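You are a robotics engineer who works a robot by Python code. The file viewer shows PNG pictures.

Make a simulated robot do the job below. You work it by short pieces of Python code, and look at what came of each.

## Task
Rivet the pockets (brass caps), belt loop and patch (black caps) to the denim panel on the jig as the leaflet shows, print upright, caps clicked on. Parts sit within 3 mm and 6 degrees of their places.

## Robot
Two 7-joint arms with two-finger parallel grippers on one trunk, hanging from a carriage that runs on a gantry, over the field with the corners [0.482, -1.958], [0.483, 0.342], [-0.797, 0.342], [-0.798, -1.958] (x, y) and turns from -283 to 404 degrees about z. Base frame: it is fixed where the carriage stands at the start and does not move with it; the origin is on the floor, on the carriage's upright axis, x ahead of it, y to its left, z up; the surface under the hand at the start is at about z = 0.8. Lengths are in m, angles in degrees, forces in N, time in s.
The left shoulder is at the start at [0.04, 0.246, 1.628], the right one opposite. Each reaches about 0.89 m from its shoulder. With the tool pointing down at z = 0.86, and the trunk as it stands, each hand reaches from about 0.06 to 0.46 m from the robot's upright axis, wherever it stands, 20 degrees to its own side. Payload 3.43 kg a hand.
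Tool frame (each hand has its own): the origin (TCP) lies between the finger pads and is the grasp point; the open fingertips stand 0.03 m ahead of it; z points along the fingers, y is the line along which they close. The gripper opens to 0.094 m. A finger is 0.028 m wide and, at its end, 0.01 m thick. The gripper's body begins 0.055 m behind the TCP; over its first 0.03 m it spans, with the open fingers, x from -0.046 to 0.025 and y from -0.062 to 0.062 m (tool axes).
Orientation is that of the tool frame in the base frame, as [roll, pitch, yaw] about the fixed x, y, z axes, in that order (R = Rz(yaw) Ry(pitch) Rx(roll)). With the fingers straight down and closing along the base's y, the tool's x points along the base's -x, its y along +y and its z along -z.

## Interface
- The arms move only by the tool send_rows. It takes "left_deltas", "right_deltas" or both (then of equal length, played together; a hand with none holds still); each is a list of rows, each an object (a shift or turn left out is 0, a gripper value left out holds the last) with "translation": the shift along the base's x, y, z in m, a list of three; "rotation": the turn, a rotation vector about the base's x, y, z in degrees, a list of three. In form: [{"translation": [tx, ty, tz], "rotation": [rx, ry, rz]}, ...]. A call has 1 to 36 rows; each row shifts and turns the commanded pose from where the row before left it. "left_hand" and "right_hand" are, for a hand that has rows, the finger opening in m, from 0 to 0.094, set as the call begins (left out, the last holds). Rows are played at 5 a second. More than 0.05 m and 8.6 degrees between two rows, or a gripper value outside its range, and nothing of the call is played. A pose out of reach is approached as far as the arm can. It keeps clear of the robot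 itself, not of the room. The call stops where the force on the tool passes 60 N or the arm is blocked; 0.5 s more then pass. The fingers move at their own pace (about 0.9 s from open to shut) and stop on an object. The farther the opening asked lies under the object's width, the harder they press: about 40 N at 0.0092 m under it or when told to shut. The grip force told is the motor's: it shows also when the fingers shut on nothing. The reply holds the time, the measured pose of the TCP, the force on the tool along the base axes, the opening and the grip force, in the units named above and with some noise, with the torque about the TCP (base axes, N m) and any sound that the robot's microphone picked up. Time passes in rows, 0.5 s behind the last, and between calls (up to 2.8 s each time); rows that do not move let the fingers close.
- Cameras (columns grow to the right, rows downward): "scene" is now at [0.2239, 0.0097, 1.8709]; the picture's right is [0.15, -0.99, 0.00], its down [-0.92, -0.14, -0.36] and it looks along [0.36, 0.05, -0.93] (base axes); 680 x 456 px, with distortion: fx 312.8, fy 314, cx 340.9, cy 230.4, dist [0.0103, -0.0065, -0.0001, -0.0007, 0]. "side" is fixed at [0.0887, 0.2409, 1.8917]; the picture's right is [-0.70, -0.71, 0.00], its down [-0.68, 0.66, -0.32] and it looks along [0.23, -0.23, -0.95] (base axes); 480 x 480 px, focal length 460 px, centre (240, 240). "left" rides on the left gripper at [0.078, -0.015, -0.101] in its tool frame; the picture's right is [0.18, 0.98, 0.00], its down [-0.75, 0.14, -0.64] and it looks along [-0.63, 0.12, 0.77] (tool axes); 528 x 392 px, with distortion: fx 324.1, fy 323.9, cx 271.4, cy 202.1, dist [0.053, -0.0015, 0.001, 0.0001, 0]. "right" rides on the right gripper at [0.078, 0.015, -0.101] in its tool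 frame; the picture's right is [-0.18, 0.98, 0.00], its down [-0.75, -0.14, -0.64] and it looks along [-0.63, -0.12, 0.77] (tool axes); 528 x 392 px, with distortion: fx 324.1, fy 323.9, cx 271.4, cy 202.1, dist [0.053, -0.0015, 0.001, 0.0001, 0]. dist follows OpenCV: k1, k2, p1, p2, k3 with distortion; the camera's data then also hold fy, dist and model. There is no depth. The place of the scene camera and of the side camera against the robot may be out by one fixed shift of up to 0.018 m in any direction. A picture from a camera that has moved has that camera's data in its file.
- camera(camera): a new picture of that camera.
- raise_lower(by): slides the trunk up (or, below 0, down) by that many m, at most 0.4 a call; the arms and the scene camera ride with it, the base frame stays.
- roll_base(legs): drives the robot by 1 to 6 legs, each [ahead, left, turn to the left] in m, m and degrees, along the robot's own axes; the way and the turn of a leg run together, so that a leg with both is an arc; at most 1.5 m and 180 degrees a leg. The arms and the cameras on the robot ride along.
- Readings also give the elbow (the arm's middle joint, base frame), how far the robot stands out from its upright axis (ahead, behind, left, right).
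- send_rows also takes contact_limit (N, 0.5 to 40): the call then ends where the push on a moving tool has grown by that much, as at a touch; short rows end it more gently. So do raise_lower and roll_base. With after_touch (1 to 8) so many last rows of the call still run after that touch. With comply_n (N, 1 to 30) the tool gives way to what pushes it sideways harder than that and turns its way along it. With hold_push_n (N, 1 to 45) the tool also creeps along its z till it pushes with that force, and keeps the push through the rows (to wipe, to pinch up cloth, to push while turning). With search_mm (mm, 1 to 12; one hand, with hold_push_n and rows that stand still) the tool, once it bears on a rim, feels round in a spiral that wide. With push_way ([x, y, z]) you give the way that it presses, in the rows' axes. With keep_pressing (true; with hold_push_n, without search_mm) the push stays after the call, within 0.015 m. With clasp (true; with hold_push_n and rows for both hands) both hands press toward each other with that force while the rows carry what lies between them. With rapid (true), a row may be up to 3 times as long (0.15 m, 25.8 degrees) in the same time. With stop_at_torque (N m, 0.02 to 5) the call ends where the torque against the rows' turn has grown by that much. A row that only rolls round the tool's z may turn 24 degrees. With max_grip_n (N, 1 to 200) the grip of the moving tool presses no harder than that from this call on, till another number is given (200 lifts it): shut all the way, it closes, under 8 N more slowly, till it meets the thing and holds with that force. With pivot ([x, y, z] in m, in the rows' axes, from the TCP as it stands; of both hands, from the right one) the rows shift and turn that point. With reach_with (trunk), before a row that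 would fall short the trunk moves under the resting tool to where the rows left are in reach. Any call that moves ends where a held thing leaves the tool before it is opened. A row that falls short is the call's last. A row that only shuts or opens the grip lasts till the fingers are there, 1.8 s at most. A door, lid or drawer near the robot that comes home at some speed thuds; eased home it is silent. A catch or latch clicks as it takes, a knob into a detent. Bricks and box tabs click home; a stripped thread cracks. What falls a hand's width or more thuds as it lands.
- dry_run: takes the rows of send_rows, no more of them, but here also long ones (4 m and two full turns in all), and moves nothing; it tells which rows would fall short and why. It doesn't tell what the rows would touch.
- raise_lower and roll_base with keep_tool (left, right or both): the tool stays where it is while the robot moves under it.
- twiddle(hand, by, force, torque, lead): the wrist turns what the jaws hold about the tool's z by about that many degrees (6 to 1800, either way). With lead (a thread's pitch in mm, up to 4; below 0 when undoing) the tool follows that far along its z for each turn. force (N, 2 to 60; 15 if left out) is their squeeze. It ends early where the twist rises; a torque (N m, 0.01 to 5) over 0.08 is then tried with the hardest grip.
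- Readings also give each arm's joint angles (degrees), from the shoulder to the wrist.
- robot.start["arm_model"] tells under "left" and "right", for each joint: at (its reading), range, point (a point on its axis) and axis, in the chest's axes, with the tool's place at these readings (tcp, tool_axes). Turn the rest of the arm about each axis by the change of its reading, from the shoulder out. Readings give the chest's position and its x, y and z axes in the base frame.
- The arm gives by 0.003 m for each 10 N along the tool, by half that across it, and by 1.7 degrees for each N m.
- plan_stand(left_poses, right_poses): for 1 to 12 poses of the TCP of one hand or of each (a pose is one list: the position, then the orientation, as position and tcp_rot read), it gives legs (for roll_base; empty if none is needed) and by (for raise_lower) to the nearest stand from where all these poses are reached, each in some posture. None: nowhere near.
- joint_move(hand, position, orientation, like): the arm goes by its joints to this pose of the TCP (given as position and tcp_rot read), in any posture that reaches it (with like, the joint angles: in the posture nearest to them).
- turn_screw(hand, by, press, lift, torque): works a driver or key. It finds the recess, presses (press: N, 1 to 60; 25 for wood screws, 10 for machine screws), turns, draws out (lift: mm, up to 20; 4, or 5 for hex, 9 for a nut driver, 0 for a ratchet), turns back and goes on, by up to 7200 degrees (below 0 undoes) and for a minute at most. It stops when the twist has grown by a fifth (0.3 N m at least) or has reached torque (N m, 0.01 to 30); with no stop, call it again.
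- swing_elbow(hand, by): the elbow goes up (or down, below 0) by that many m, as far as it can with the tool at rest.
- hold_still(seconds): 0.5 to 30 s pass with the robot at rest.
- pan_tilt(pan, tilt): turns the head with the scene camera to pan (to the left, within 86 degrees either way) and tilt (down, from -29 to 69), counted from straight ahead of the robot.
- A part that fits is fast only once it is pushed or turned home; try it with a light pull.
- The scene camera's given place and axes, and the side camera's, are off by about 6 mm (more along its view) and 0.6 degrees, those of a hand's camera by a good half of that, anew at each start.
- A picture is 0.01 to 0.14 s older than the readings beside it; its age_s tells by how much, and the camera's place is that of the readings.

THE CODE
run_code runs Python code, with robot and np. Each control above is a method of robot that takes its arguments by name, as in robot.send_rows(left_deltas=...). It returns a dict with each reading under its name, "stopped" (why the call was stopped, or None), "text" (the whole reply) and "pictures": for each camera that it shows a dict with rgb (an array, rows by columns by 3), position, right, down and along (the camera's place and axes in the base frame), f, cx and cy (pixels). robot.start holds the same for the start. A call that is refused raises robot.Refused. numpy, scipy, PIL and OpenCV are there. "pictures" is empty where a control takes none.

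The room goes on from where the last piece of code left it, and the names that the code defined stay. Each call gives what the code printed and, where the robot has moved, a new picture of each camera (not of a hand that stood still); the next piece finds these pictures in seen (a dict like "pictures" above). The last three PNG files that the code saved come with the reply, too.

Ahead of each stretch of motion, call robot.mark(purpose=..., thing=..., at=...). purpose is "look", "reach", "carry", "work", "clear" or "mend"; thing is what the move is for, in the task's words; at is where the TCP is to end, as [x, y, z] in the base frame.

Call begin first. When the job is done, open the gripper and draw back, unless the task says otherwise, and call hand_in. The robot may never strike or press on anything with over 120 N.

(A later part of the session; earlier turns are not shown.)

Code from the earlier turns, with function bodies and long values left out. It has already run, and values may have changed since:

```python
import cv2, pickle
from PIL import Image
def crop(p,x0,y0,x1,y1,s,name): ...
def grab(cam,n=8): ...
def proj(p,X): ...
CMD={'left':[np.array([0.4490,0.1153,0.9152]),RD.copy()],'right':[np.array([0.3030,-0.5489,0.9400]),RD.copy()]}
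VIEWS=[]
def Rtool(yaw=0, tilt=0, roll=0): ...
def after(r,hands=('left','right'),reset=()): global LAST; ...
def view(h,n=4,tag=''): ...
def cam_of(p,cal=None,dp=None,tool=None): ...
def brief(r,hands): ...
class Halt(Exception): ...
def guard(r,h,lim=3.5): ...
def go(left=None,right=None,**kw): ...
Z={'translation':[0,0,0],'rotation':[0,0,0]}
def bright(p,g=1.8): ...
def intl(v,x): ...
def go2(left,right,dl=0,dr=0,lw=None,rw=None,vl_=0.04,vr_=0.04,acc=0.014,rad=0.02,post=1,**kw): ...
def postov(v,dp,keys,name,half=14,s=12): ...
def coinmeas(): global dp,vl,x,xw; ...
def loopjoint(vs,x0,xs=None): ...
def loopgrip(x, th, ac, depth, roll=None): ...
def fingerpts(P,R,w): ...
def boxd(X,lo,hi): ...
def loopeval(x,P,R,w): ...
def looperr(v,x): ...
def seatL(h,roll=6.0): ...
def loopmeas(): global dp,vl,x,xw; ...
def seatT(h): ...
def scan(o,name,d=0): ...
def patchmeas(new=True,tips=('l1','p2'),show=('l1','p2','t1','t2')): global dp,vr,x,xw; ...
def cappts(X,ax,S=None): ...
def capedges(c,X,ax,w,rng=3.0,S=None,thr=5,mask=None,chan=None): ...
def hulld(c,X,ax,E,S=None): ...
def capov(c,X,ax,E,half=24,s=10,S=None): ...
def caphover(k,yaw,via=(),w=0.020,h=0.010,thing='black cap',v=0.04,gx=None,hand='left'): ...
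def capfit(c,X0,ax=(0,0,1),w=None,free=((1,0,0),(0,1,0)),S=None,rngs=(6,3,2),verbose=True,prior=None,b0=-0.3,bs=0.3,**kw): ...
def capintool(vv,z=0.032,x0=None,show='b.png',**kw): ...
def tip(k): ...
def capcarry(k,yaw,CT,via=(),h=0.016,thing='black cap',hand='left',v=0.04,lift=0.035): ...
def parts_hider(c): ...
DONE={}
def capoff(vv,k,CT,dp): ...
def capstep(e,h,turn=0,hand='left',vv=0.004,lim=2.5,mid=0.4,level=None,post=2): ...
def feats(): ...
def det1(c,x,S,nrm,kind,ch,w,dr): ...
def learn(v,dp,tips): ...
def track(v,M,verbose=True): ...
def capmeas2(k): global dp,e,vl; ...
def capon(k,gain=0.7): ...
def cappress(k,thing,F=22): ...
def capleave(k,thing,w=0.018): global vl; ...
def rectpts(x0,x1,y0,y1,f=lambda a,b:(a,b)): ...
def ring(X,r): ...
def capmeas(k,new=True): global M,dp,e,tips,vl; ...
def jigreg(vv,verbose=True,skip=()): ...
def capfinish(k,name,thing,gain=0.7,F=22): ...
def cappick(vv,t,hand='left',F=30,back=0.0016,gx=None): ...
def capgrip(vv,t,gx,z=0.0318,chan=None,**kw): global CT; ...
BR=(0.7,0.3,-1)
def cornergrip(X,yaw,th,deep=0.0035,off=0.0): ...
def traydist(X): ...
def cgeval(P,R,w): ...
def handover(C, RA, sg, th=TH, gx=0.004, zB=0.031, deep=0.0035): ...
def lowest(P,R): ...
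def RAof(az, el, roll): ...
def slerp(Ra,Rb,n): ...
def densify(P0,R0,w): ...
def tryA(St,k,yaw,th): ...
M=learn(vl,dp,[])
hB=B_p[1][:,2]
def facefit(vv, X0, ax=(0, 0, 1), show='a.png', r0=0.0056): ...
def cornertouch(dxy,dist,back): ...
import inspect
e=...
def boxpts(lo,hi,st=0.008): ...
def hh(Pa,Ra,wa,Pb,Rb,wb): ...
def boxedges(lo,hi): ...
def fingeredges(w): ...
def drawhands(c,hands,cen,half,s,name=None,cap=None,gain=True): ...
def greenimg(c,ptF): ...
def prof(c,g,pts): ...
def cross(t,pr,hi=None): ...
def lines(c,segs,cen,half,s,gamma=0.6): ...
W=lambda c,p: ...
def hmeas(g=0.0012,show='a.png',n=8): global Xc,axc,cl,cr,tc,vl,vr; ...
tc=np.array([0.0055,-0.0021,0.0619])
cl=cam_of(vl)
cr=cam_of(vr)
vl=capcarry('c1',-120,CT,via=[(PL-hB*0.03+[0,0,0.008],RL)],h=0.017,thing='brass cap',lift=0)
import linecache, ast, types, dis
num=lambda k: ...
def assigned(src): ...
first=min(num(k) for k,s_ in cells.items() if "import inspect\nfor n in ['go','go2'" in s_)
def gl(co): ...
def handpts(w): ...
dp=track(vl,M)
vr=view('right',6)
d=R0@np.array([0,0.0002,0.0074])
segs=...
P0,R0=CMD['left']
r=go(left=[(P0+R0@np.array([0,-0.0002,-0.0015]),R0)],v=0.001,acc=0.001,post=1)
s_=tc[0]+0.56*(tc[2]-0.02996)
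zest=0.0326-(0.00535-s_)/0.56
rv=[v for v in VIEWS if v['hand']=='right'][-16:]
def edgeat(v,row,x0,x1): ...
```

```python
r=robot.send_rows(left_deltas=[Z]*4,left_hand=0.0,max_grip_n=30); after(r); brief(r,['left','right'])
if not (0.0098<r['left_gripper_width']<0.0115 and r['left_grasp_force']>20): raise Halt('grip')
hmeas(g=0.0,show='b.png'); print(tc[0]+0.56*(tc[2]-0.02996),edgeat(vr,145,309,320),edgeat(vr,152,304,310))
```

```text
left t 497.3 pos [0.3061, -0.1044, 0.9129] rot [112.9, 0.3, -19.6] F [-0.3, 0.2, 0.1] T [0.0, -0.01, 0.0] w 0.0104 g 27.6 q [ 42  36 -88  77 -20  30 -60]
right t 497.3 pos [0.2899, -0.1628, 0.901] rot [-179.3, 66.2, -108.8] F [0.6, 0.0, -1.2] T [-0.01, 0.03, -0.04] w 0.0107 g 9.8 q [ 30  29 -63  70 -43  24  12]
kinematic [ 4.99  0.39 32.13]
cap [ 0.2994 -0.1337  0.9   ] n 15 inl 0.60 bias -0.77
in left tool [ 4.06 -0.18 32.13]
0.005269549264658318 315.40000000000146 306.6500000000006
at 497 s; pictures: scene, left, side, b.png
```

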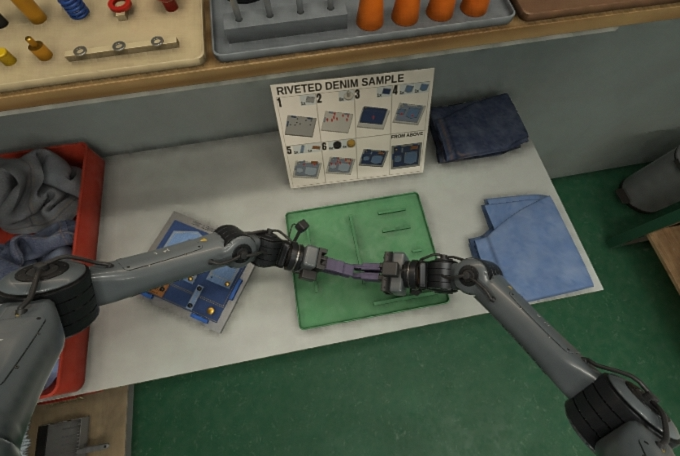

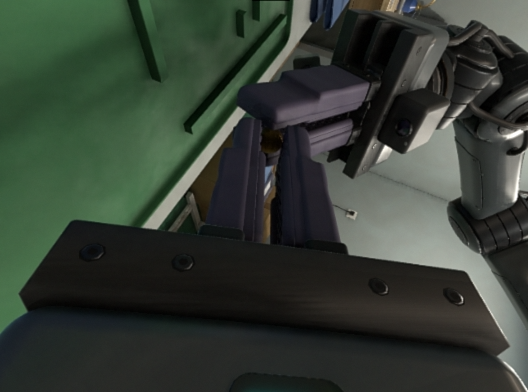

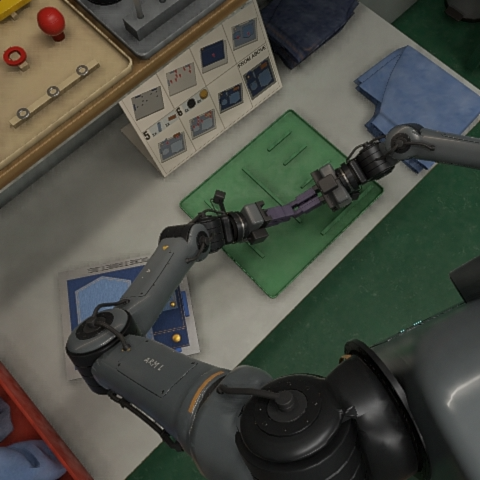

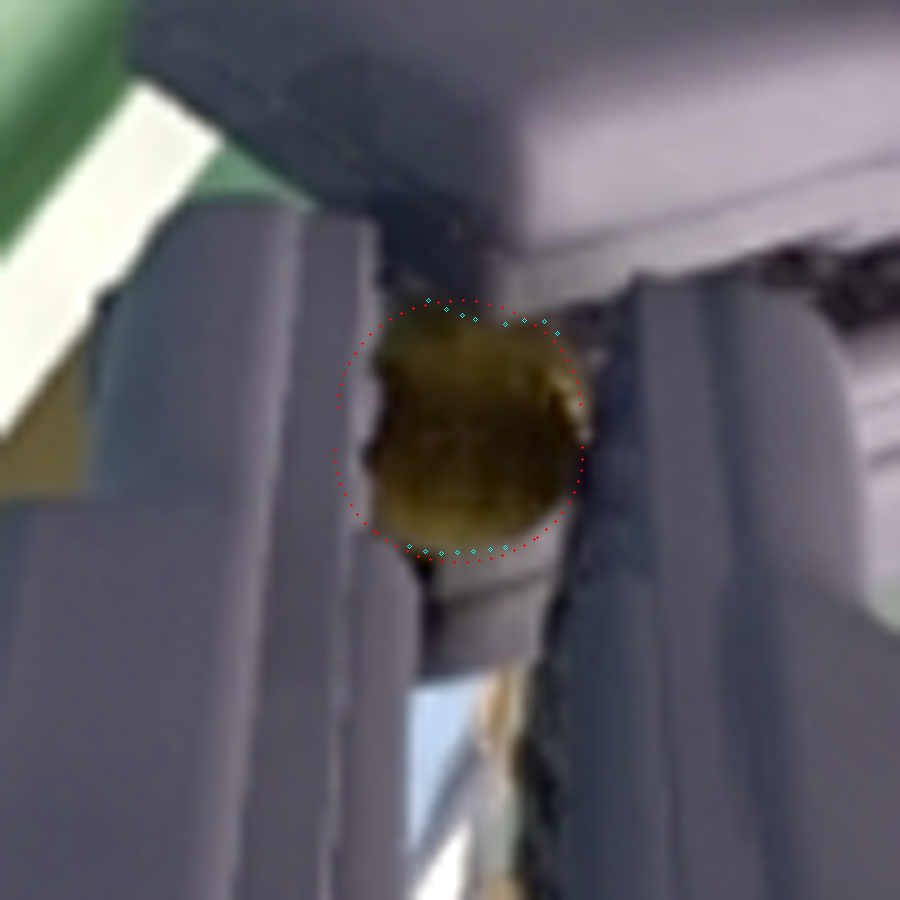

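```python
P0,R0=CMD['right']
robot.mark(purpose='clear',thing='brass cap',at=[float(a) for a in P0+hB*0.015+[0,0,0.006]])
r=go(right=[(P0+hB*0.015+[0,0,0.006],R0)],rw=0.04,pre=3,v=0.006,acc=0.003,post=1); brief(r,['left'])
vl=view('left',12); vr=view('right',12); cl=cam_of(vl); cr=cam_of(vr)
segs=[(W(cl,a),W(cl,b),(255,0,0)) for a,b in fingeredges(0.0118)[:12]+fingeredges(0.0118)[24:36]]
Image.fromarray(lines(cr,segs,proj(cr,W(cl,[0,0,.03]))[0],50,8)).save('a.png')
CT=capintool(vl,z=0.0324,x0=0.0044,chan=BR,thr=3)
```

```text
right t 499.9 pos [0.2862, -0.175, 0.901] rot [-179.3, 66.2, -108.8] F [-0.6, -0.3, 0.4] T [-0.02, 0.04, 0.02] w 0.0396 g 0.1 q [ 30  31 -63  70 -43  25  12]
left t 499.9 pos [0.3061, -0.1044, 0.9128] rot [112.9, 0.3, -19.6] F [-0.6, 0.1, 0.5] T [0.0, 0.01, 0.0] w 0.0104 g 27.6 q [ 42  36 -88  77 -20  30 -60]
cap [ 0.2996 -0.134   0.8998] n 16 inl 1.00 bias -0.08
cap in tool [ 4.3  -0.15 32.4 ]
at 500 s; pictures: scene, right, side, a.png, b.png
```

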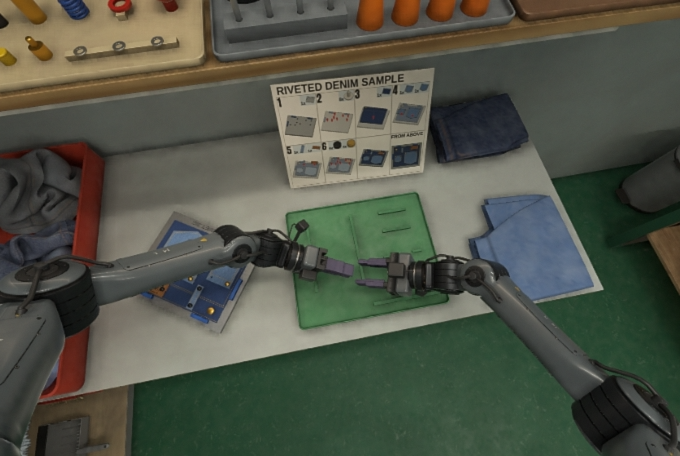

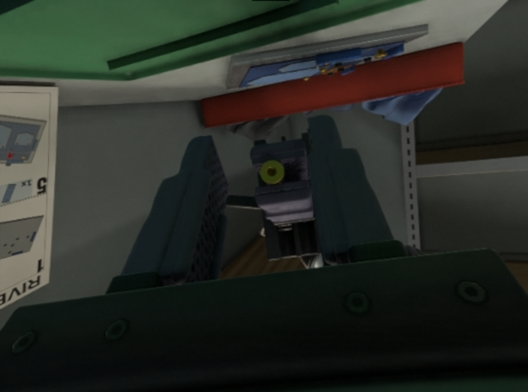

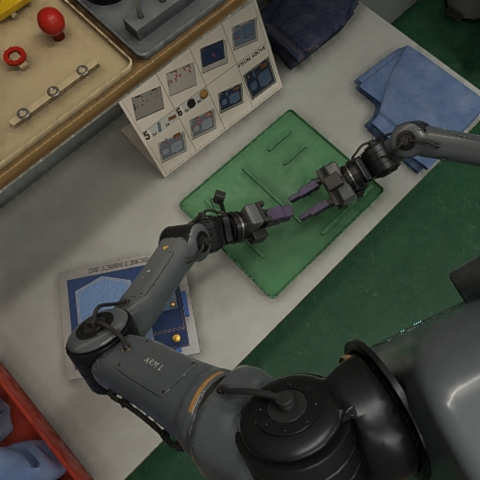

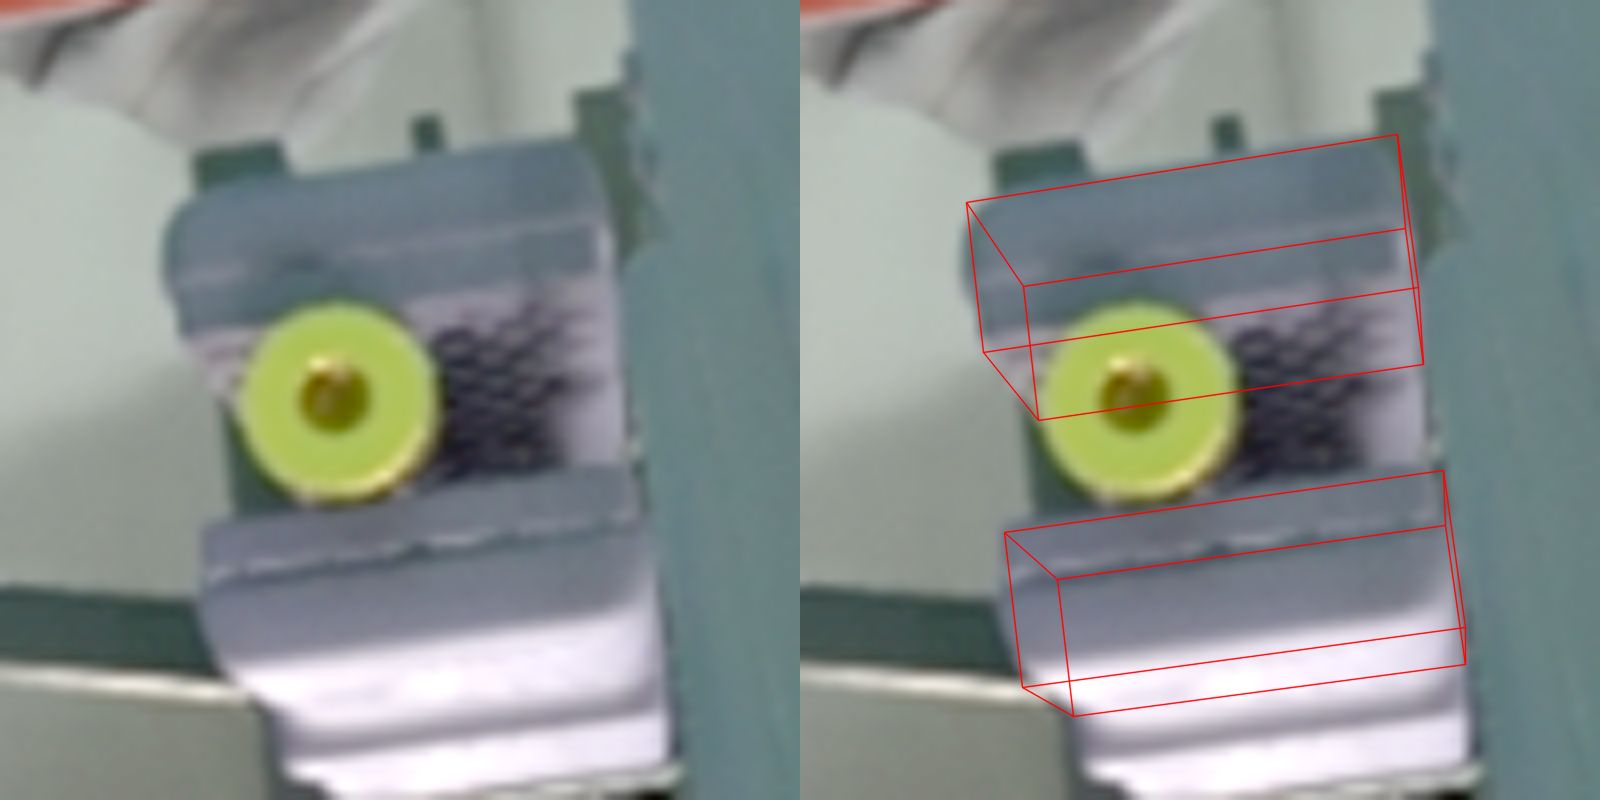

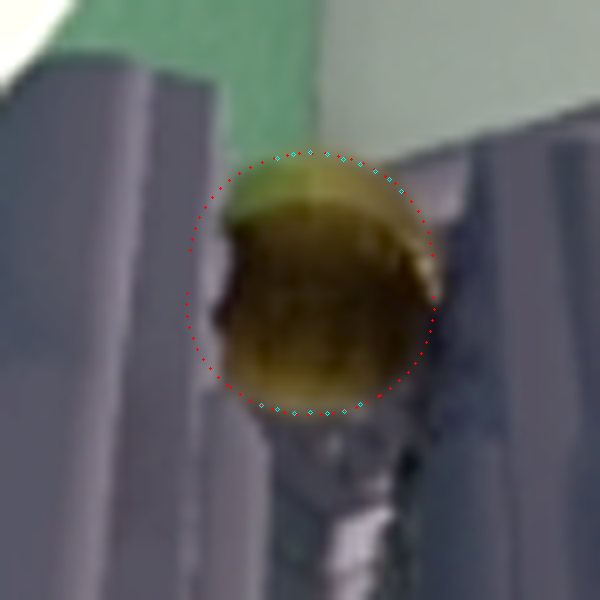

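```python
CT=np.array([0.0043,0,0.0324]); PL,RL=CMD['left']; PR,RR=CMD['right']
R=Rtool(-120); P=tip('c2')-R@CT
wl=[(PL-hB*0.03+[0,0,0.008],RL),(P+[0,0,0.042],R),(P+[0,0,0.017],R)]
wr=[(PR+np.array([-0.045,-0.10,0.10]),RR)]
robot.mark(purpose='carry',thing='brass cap',at=[float(a) for a in P-[0,0,0.005]])
r=go2(wl,wr,vl_=0.04,vr_=0.015,acc=0.008,rad=0.025,post=1); guard(r,'left'); guard(r,'right'); print(r['left_elbow'],r['right_elbow'])
vl=view('left',8); print(capintool(vl,z=0.0324,x0=0.0043,chan=BR,thr=2))
capmeas('c2',False)
```

```text
left t 504.5 pos [0.3716, 0.2414, 0.8699] rot [-179.9, 0.2, 60.0] F [-0.1, 0.6, -0.2] T [0.03, 0.01, 0.01] w 0.0104 g 26.9 q [ 44  61 -83  92 -55 -22  12]
right t 504.5 pos [0.2408, -0.2749, 1.0008] rot [-179.3, 66.2, -108.8] F [-0.6, -0.2, -0.4] T [0.0, 0.02, 0.01] w 0.0396 g 0.0 q [ 27  51 -53  91 -49  28  20]
[0.2402, 0.4462, 1.2927] [-0.1124, -0.5159, 1.2328]
cap [0.3732 0.2449 0.8361] n 17 inl 0.94 bias -0.42
cap in tool [ 4.25 -0.09 32.4 ]
[ 0.0043 -0.0001  0.0324]
camfix left [-1.08 -0.06 -0.2  -0.02 -0.04  0.01] [(6, 0.1), (7, -0.0), (7, -0.0), (4, -0.0)]
tips [] []
to go (tool x,y / down) mm [-1.77 -0.07 15.91] tool tilt [-0.17 -0.13]
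Traceback (most recent call last):
  File "code223", line 9, in <module>
    capmeas('c2',False)
    ~~~~~~~^^^^^^^^^^^^
  File "code158", line 10, in capmeas
    dp,tips=jigreg(vl); e=capoff(vl,k,CT,dp); M=learn(vl,dp,[t for t in tips if t!=k])
                                                ~~~~~^^^^^^^^^^^^^^^^^^^^^^^^^^^^^^^^^
  File "code153", line 24, in learn
    for x,A,B,kind,ch in feats():
                         ~~~~~^^
  File "code153", line 9, in feats
    for A,B in LR: F.append((seatL(0.002,0),A,B,'ridge',ST_))
               ^^
TypeError: 'numpy.float64' object is not iterable
at 505 s; pictures: scene, right, left, side, b.png
```

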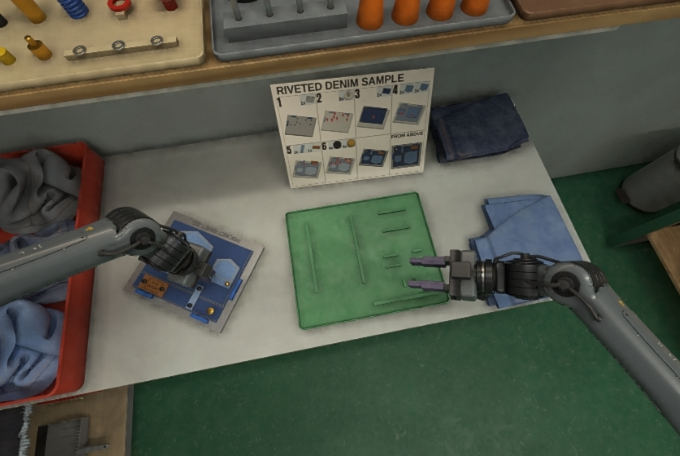

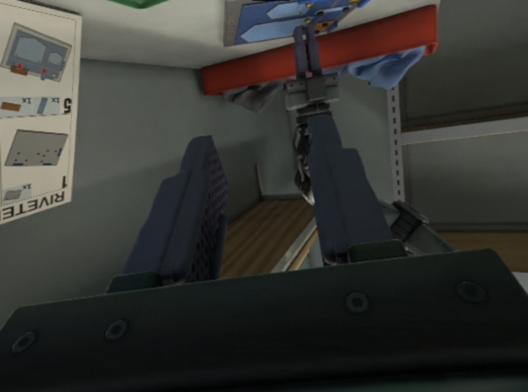

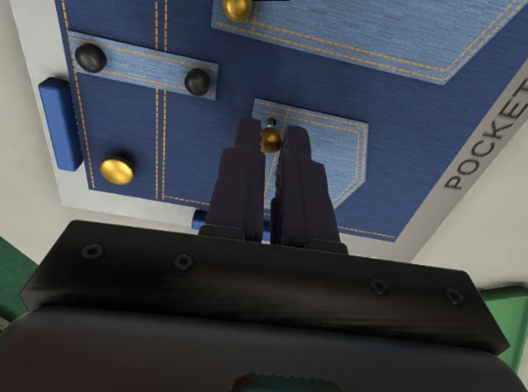

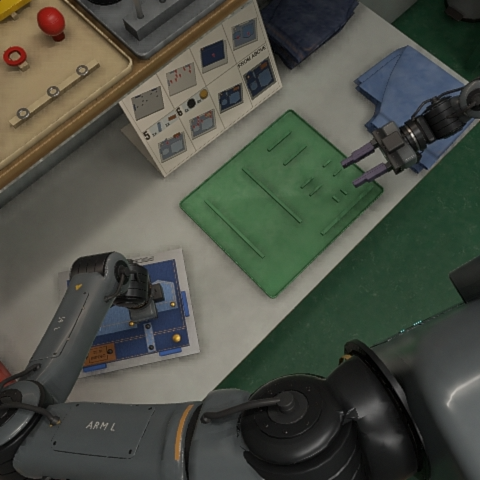

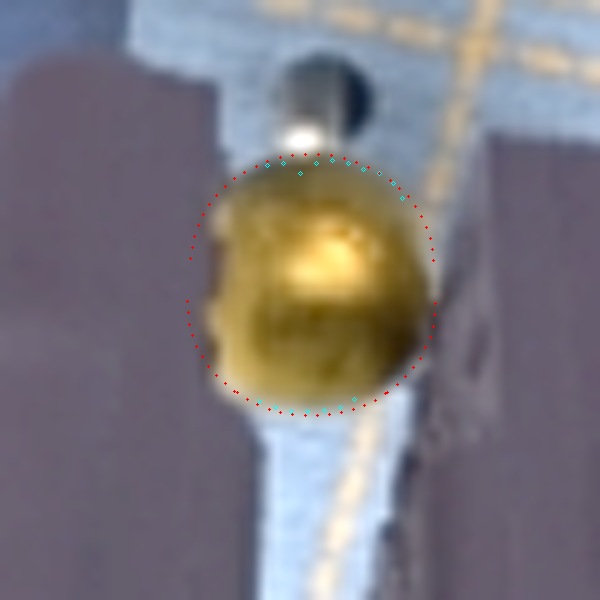

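```python
cells={k:''.join(v[2]) for k,v in linecache.cache.items() if k.startswith('code') and len(v)==4}
new=set().union(*[assigned(s_) for k,s_ in cells.items() if num(k)>=first and num(k)<max(map(num,cells))])
for name_,fn_ in list(globals().items()):
    if isinstance(fn_,types.FunctionType) and fn_.__code__.co_filename.startswith('code') and num(fn_.__code__.co_filename)<first:
        x_=(gl(fn_.__code__)&new)-{'CT','vl','vr','x','prof','boxpts','dp'}
        if x_: print(name_,x_)
for k,s_ in sorted(cells.items(),key=lambda t:num(t[0])):
    if num(k)<first:
        for nd in ast.parse(s_).body:
            if not isinstance(nd,ast.FunctionDef) and assigned(ast.get_source_segment(s_,nd))&{'LR','LL'}: print(k,ast.get_source_segment(s_,nd)[:600])
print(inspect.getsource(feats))
```

```text
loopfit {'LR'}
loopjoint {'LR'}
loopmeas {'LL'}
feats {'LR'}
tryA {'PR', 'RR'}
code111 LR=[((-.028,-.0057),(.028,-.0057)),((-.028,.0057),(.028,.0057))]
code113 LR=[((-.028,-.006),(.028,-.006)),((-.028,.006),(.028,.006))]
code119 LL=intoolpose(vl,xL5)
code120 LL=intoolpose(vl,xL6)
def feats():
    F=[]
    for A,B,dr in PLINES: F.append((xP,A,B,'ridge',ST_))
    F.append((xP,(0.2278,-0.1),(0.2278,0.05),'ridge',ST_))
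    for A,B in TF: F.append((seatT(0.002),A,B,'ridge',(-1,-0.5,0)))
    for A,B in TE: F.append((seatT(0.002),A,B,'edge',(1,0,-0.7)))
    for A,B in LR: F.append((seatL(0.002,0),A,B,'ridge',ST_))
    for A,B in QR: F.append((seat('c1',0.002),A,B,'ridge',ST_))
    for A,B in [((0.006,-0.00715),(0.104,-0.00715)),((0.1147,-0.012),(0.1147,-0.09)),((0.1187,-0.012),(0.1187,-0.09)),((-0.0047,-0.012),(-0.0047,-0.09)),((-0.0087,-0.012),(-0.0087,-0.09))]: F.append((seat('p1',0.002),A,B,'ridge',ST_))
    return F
at 505 s; pictures: none, as the robot has not moved
```

```python
LR=[((-.028,-.006),(.028,-.006)),((-.028,.006),(.028,.006))]
capmeas('c2',False); postov(vl,dp,['c2'],'a.png')
im=Image.open('a.png'); im.resize((im.width*2,im.height*2),Image.BICUBIC).save('a.png')
```

```text
camfix left [-1.08 -0.06 -0.2  -0.02 -0.04  0.01] [(6, 0.1), (7, -0.0), (7, -0.0), (4, -0.0)]
tips [] []
to go (tool x,y / down) mm [-1.77 -0.07 15.91] tool tilt [-0.17 -0.13]
at 505 s; pictures: a.png
```

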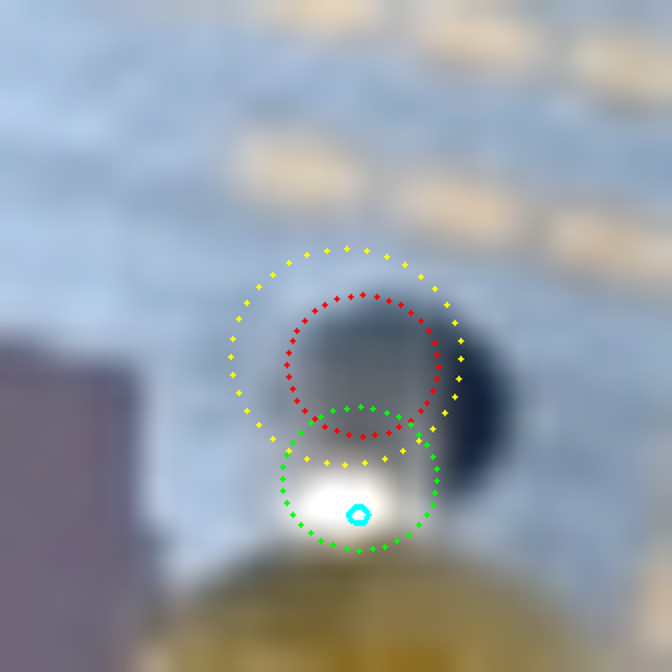

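```python
r=capstep(e*[.65,.65,1],0.0028,vv=0.006); capmeas2('c2'); crop(bright(vl),200,70,340,190,7,'c.png')
```

```text
left t 506.3 pos [0.3697, 0.2408, 0.8554] rot [-179.9, 0.2, 60.0] F [0.0, 0.2, 0.9] T [0.02, 0.0, 0.01] w 0.0104 g 27.8 q [ 43  60 -84  90 -53 -22  11]
track [-0.7  -0.37 -0.41 -0.03 -0.01  0.06] inl 50 of 50 learnt 52 sd [0.1  0.07 0.22]
to go (tool x,y / down) mm [-0.79  0.49  1.95] tool tilt [-0.19 -0.14]
at 506 s; pictures: scene, left, side, c.png
```

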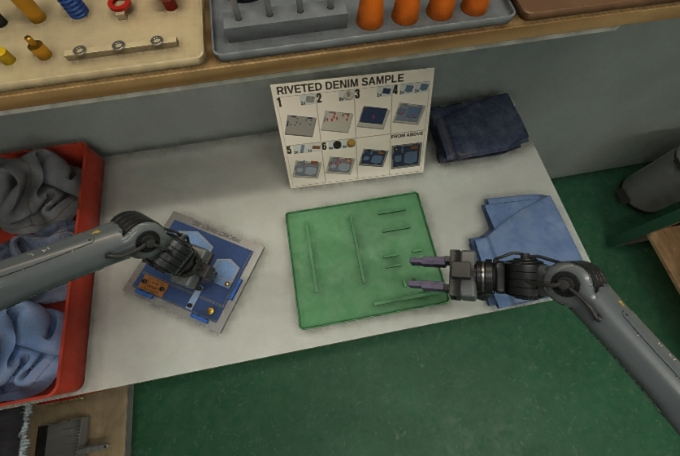

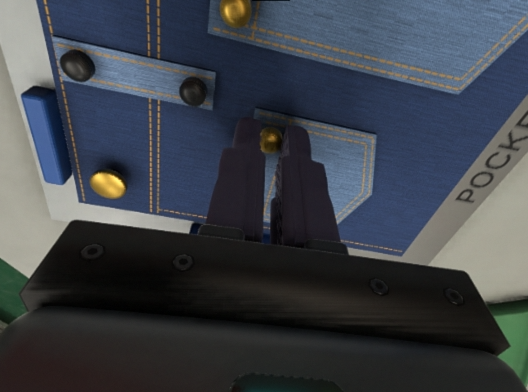

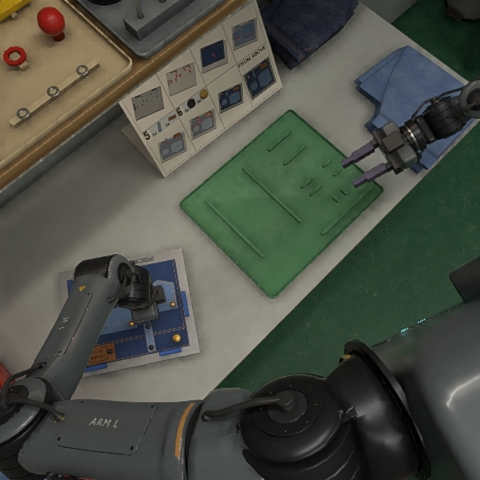

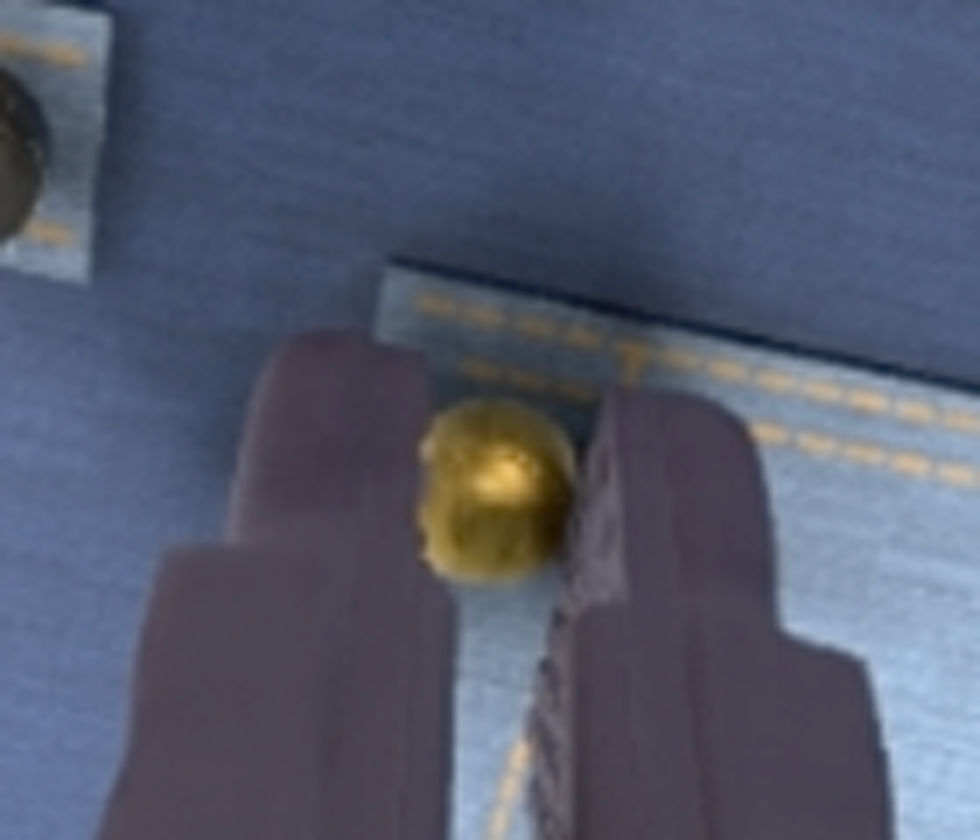

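```python
r=capon('c2',0.75); early='snap' in r['text']
if e[2]<0.0024 or np.linalg.norm(e[:2])>0.0013: raise Halt('not on the post')
snap=cappress('c2','brass cap',22); print('snap',early,snap)
crop(bright(vl),200,70,340,190,7,'c.png')
```

```text
left t 508.2 pos [0.3705, 0.2387, 0.8492] rot [-179.9, 0.2, 60.0] F [-0.1, 0.8, 0.8] T [0.02, 0.02, -0.01] w 0.0104 g 28.4 q [ 42  59 -84  89 -53 -22  11]
STOPPED stopped in row 6 (left hand): the force on the tool changed by as much as was asked; the commanded pose now li
  > heard: snap
track [-0.49  0.61  0.63 -0.03  0.05  0.05] inl 50 of 50 learnt 52 sd [0.1  0.08 0.25]
to go (tool x,y / down) mm [-0.   -0.16 -3.58] tool tilt [-0.21 -0.14]
left t 509.6 pos [0.3715, 0.2409, 0.8453] rot [-179.8, 0.2, 59.9] F [-7.0, 1.1, 23.2] T [0.08, 0.09, 0.0] w 0.0104 g 27.6 q [ 42  59 -84  88 -52 -21  10]
track [-1.22 -0.75  0.07  0.01 -0.01  0.01] inl 47 of 47 learnt 52 sd [0.11 0.1  0.27]
to go (tool x,y / down) mm [-0.44 -0.53 -6.91] tool tilt [-0.29 -0.  ]
snap True False
at 510 s; pictures: scene, left, side, c.png
```

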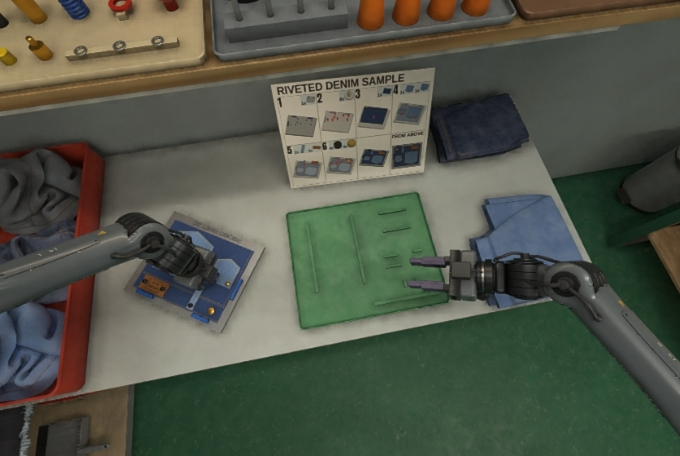

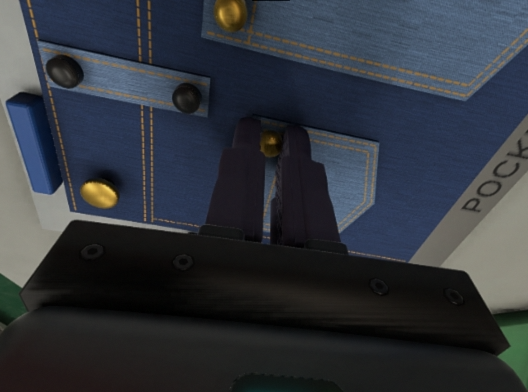

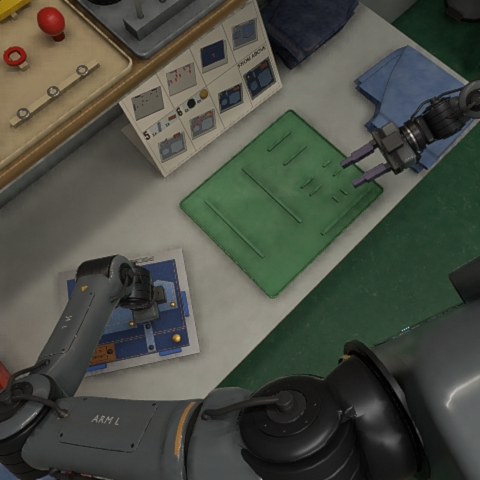

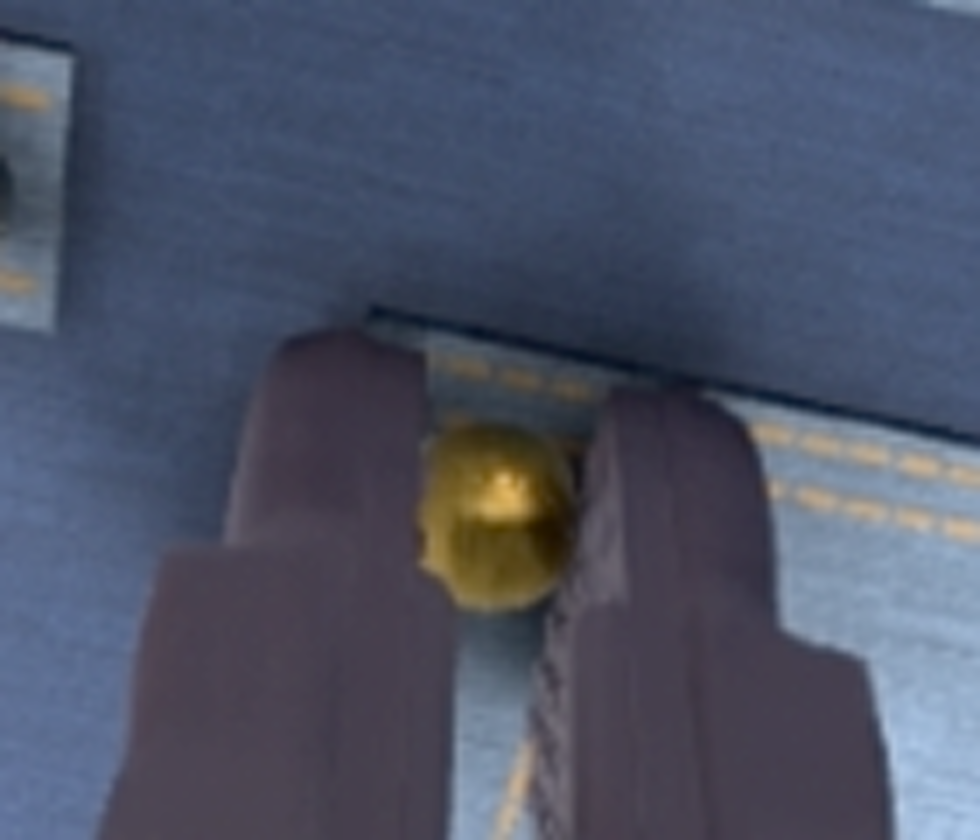

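```python
DONE['c2']='br3'
P0,R0=CMD['left']; Pend=np.array([0.40,0.17,0.985])
robot.mark(purpose='clear',thing='brass cap',at=[float(a) for a in P0+[0,0,0.10]])
r=robot.send_rows(left_deltas=[Z]*4,hold_push_n=2); after(r,reset=('left',)); brief(r,['left'])
if np.linalg.norm(r['left_wrist_force'])>6: raise Halt('still loaded')
P0,R0=CMD['left']; r=go(left=[(P0+[0,0,0.02],R0),(P0+[0.012,0.022,0.085],R0)],lw=0.022,pre=2,v=0.015,acc=0.003,rad=0.01,post=1); guard(r,'left')
vl=view('left',12); Image.fromarray(cv2.resize(bright(vl)['rgb'] if isinstance(bright(vl),dict) else bright(vl),None,fx=2.5,fy=2.5,interpolation=cv2.INTER_CUBIC)).save('a.png')
```

```text
left t 510.6 pos [0.3713, 0.2386, 0.8454] rot [-179.9, 0.2, 60.0] F [0.6, -0.4, 2.3] T [0.04, 0.01, -0.01] w 0.0104 g 27.8 q [ 42  59 -84  88 -52 -21  10]
left t 514.0 pos [0.3832, 0.2609, 0.9298] rot [-179.9, 0.2, 60.0] F [0.9, -0.3, 0.3] T [0.03, -0.01, 0.0] w 0.0218 g 0.0 q [ 47  68 -79 100 -63 -19  15]
at 514 s; pictures: scene, left, side, a.png
```

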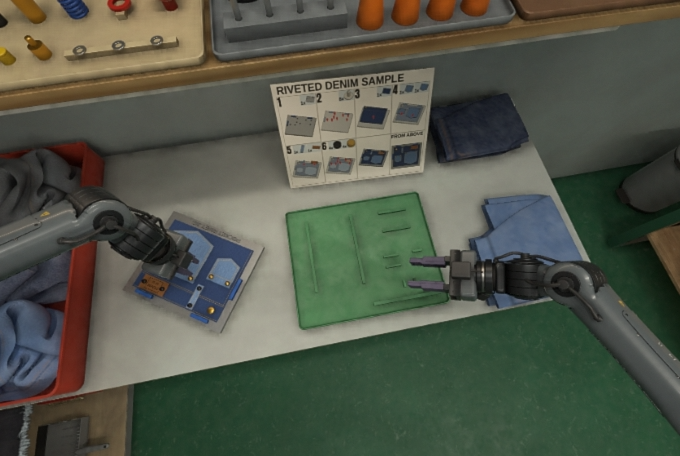

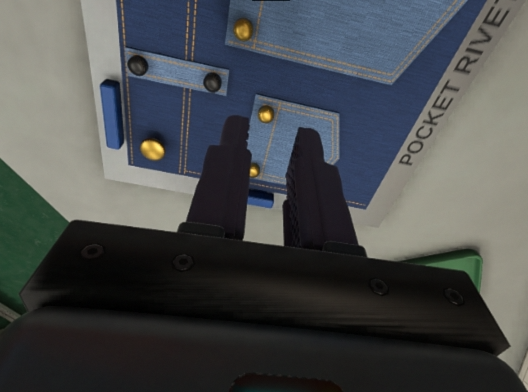

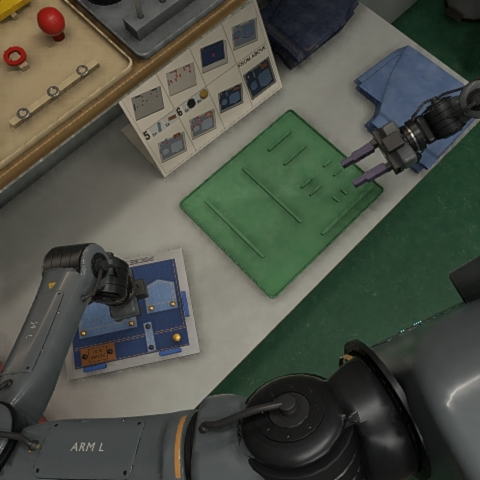

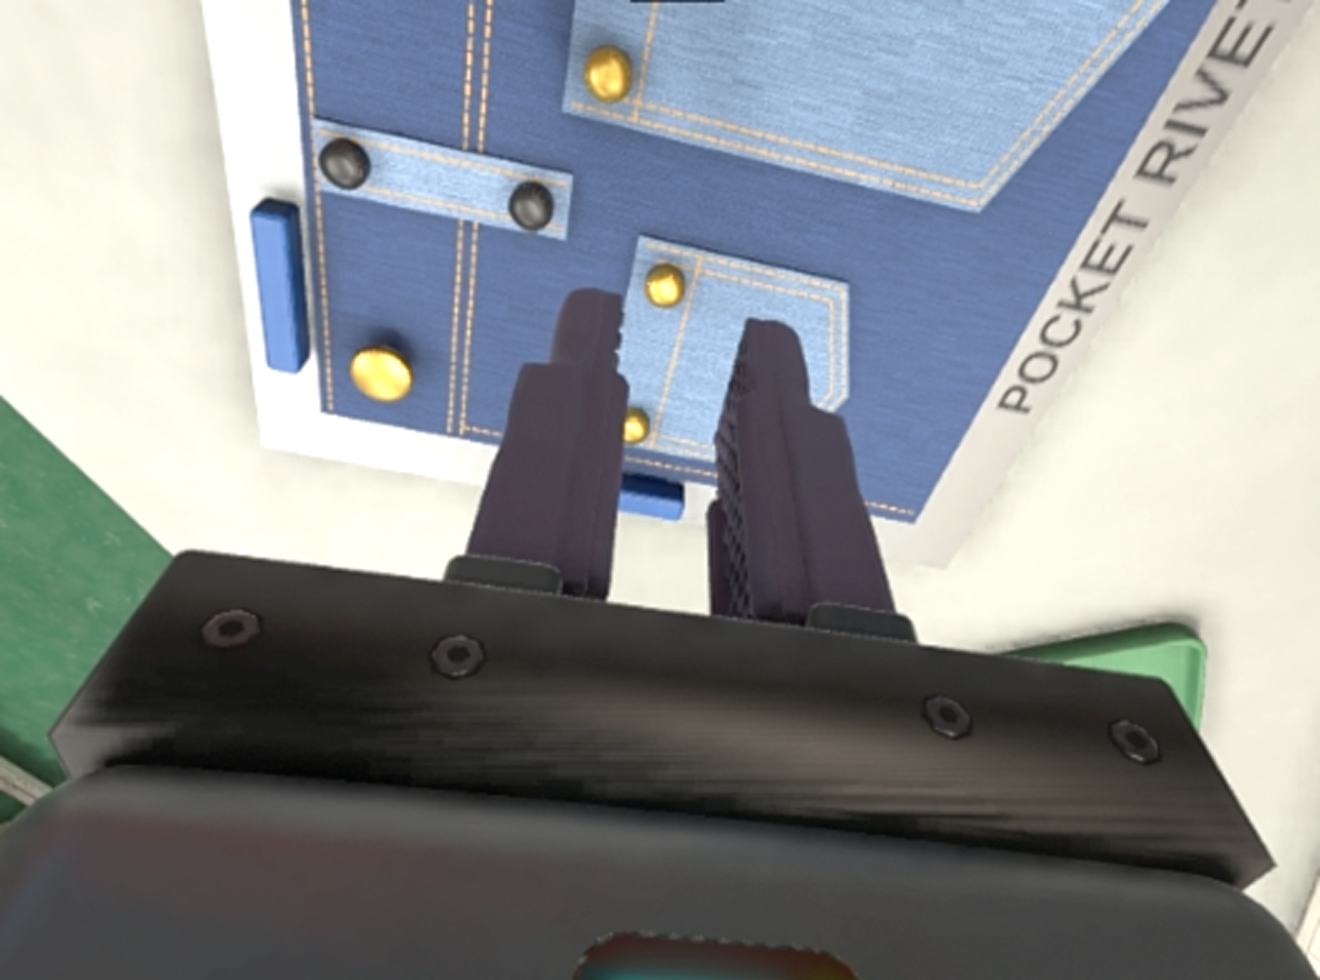

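```python
dp=track(vl,M); c=cam_of(vl,dp=dp)
ims=[]
for k in ('c1','c2','p1','l1','l2'):
    X=tip(k)-[0,0,0.004]; ims.append(capov(c,X,(0,0,1),np.zeros((0,2)),16,9))
Image.fromarray(np.hstack(ims)).save('a.png')
P0,R0=CMD['left']; Pend=np.array([0.33,0.40,1.03])
robot.mark(purpose='clear',thing='denim panel',at=[float(a) for a in Pend])
r=go(left=[(P0+[-0.01,0.03,0.05],R0),(Pend,R0)],lw=0.06,v=0.03,acc=0.008,rad=0.025,post=1); guard(r,'left'); print(r['left_elbow'])
sc=grab('scene',16); sc['cam']='scene'; sd=grab('side',16); sd['cam']='side'
crop(sc,110,190,290,350,6,'b.png'); crop(sc,265,60,440,195,7,'c.png')
```

```text
track [-1.64  0.5  -0.13 -0.01 -0.03  0.  ] inl 7 of 7 learnt 52 sd [0.49 0.4  1.32]
left t 516.3 pos [0.3277, 0.4014, 1.0301] rot [-179.9, 0.2, 60.0] F [0.1, 0.1, -0.7] T [-0.01, 0.02, -0.02] w 0.0595 g 0.0 q [ 46  97 -77 115 -60  -8   6]
[0.1298, 0.5432, 1.4471]
at 516 s; pictures: scene, left, side, a.png, b.png, c.png
```

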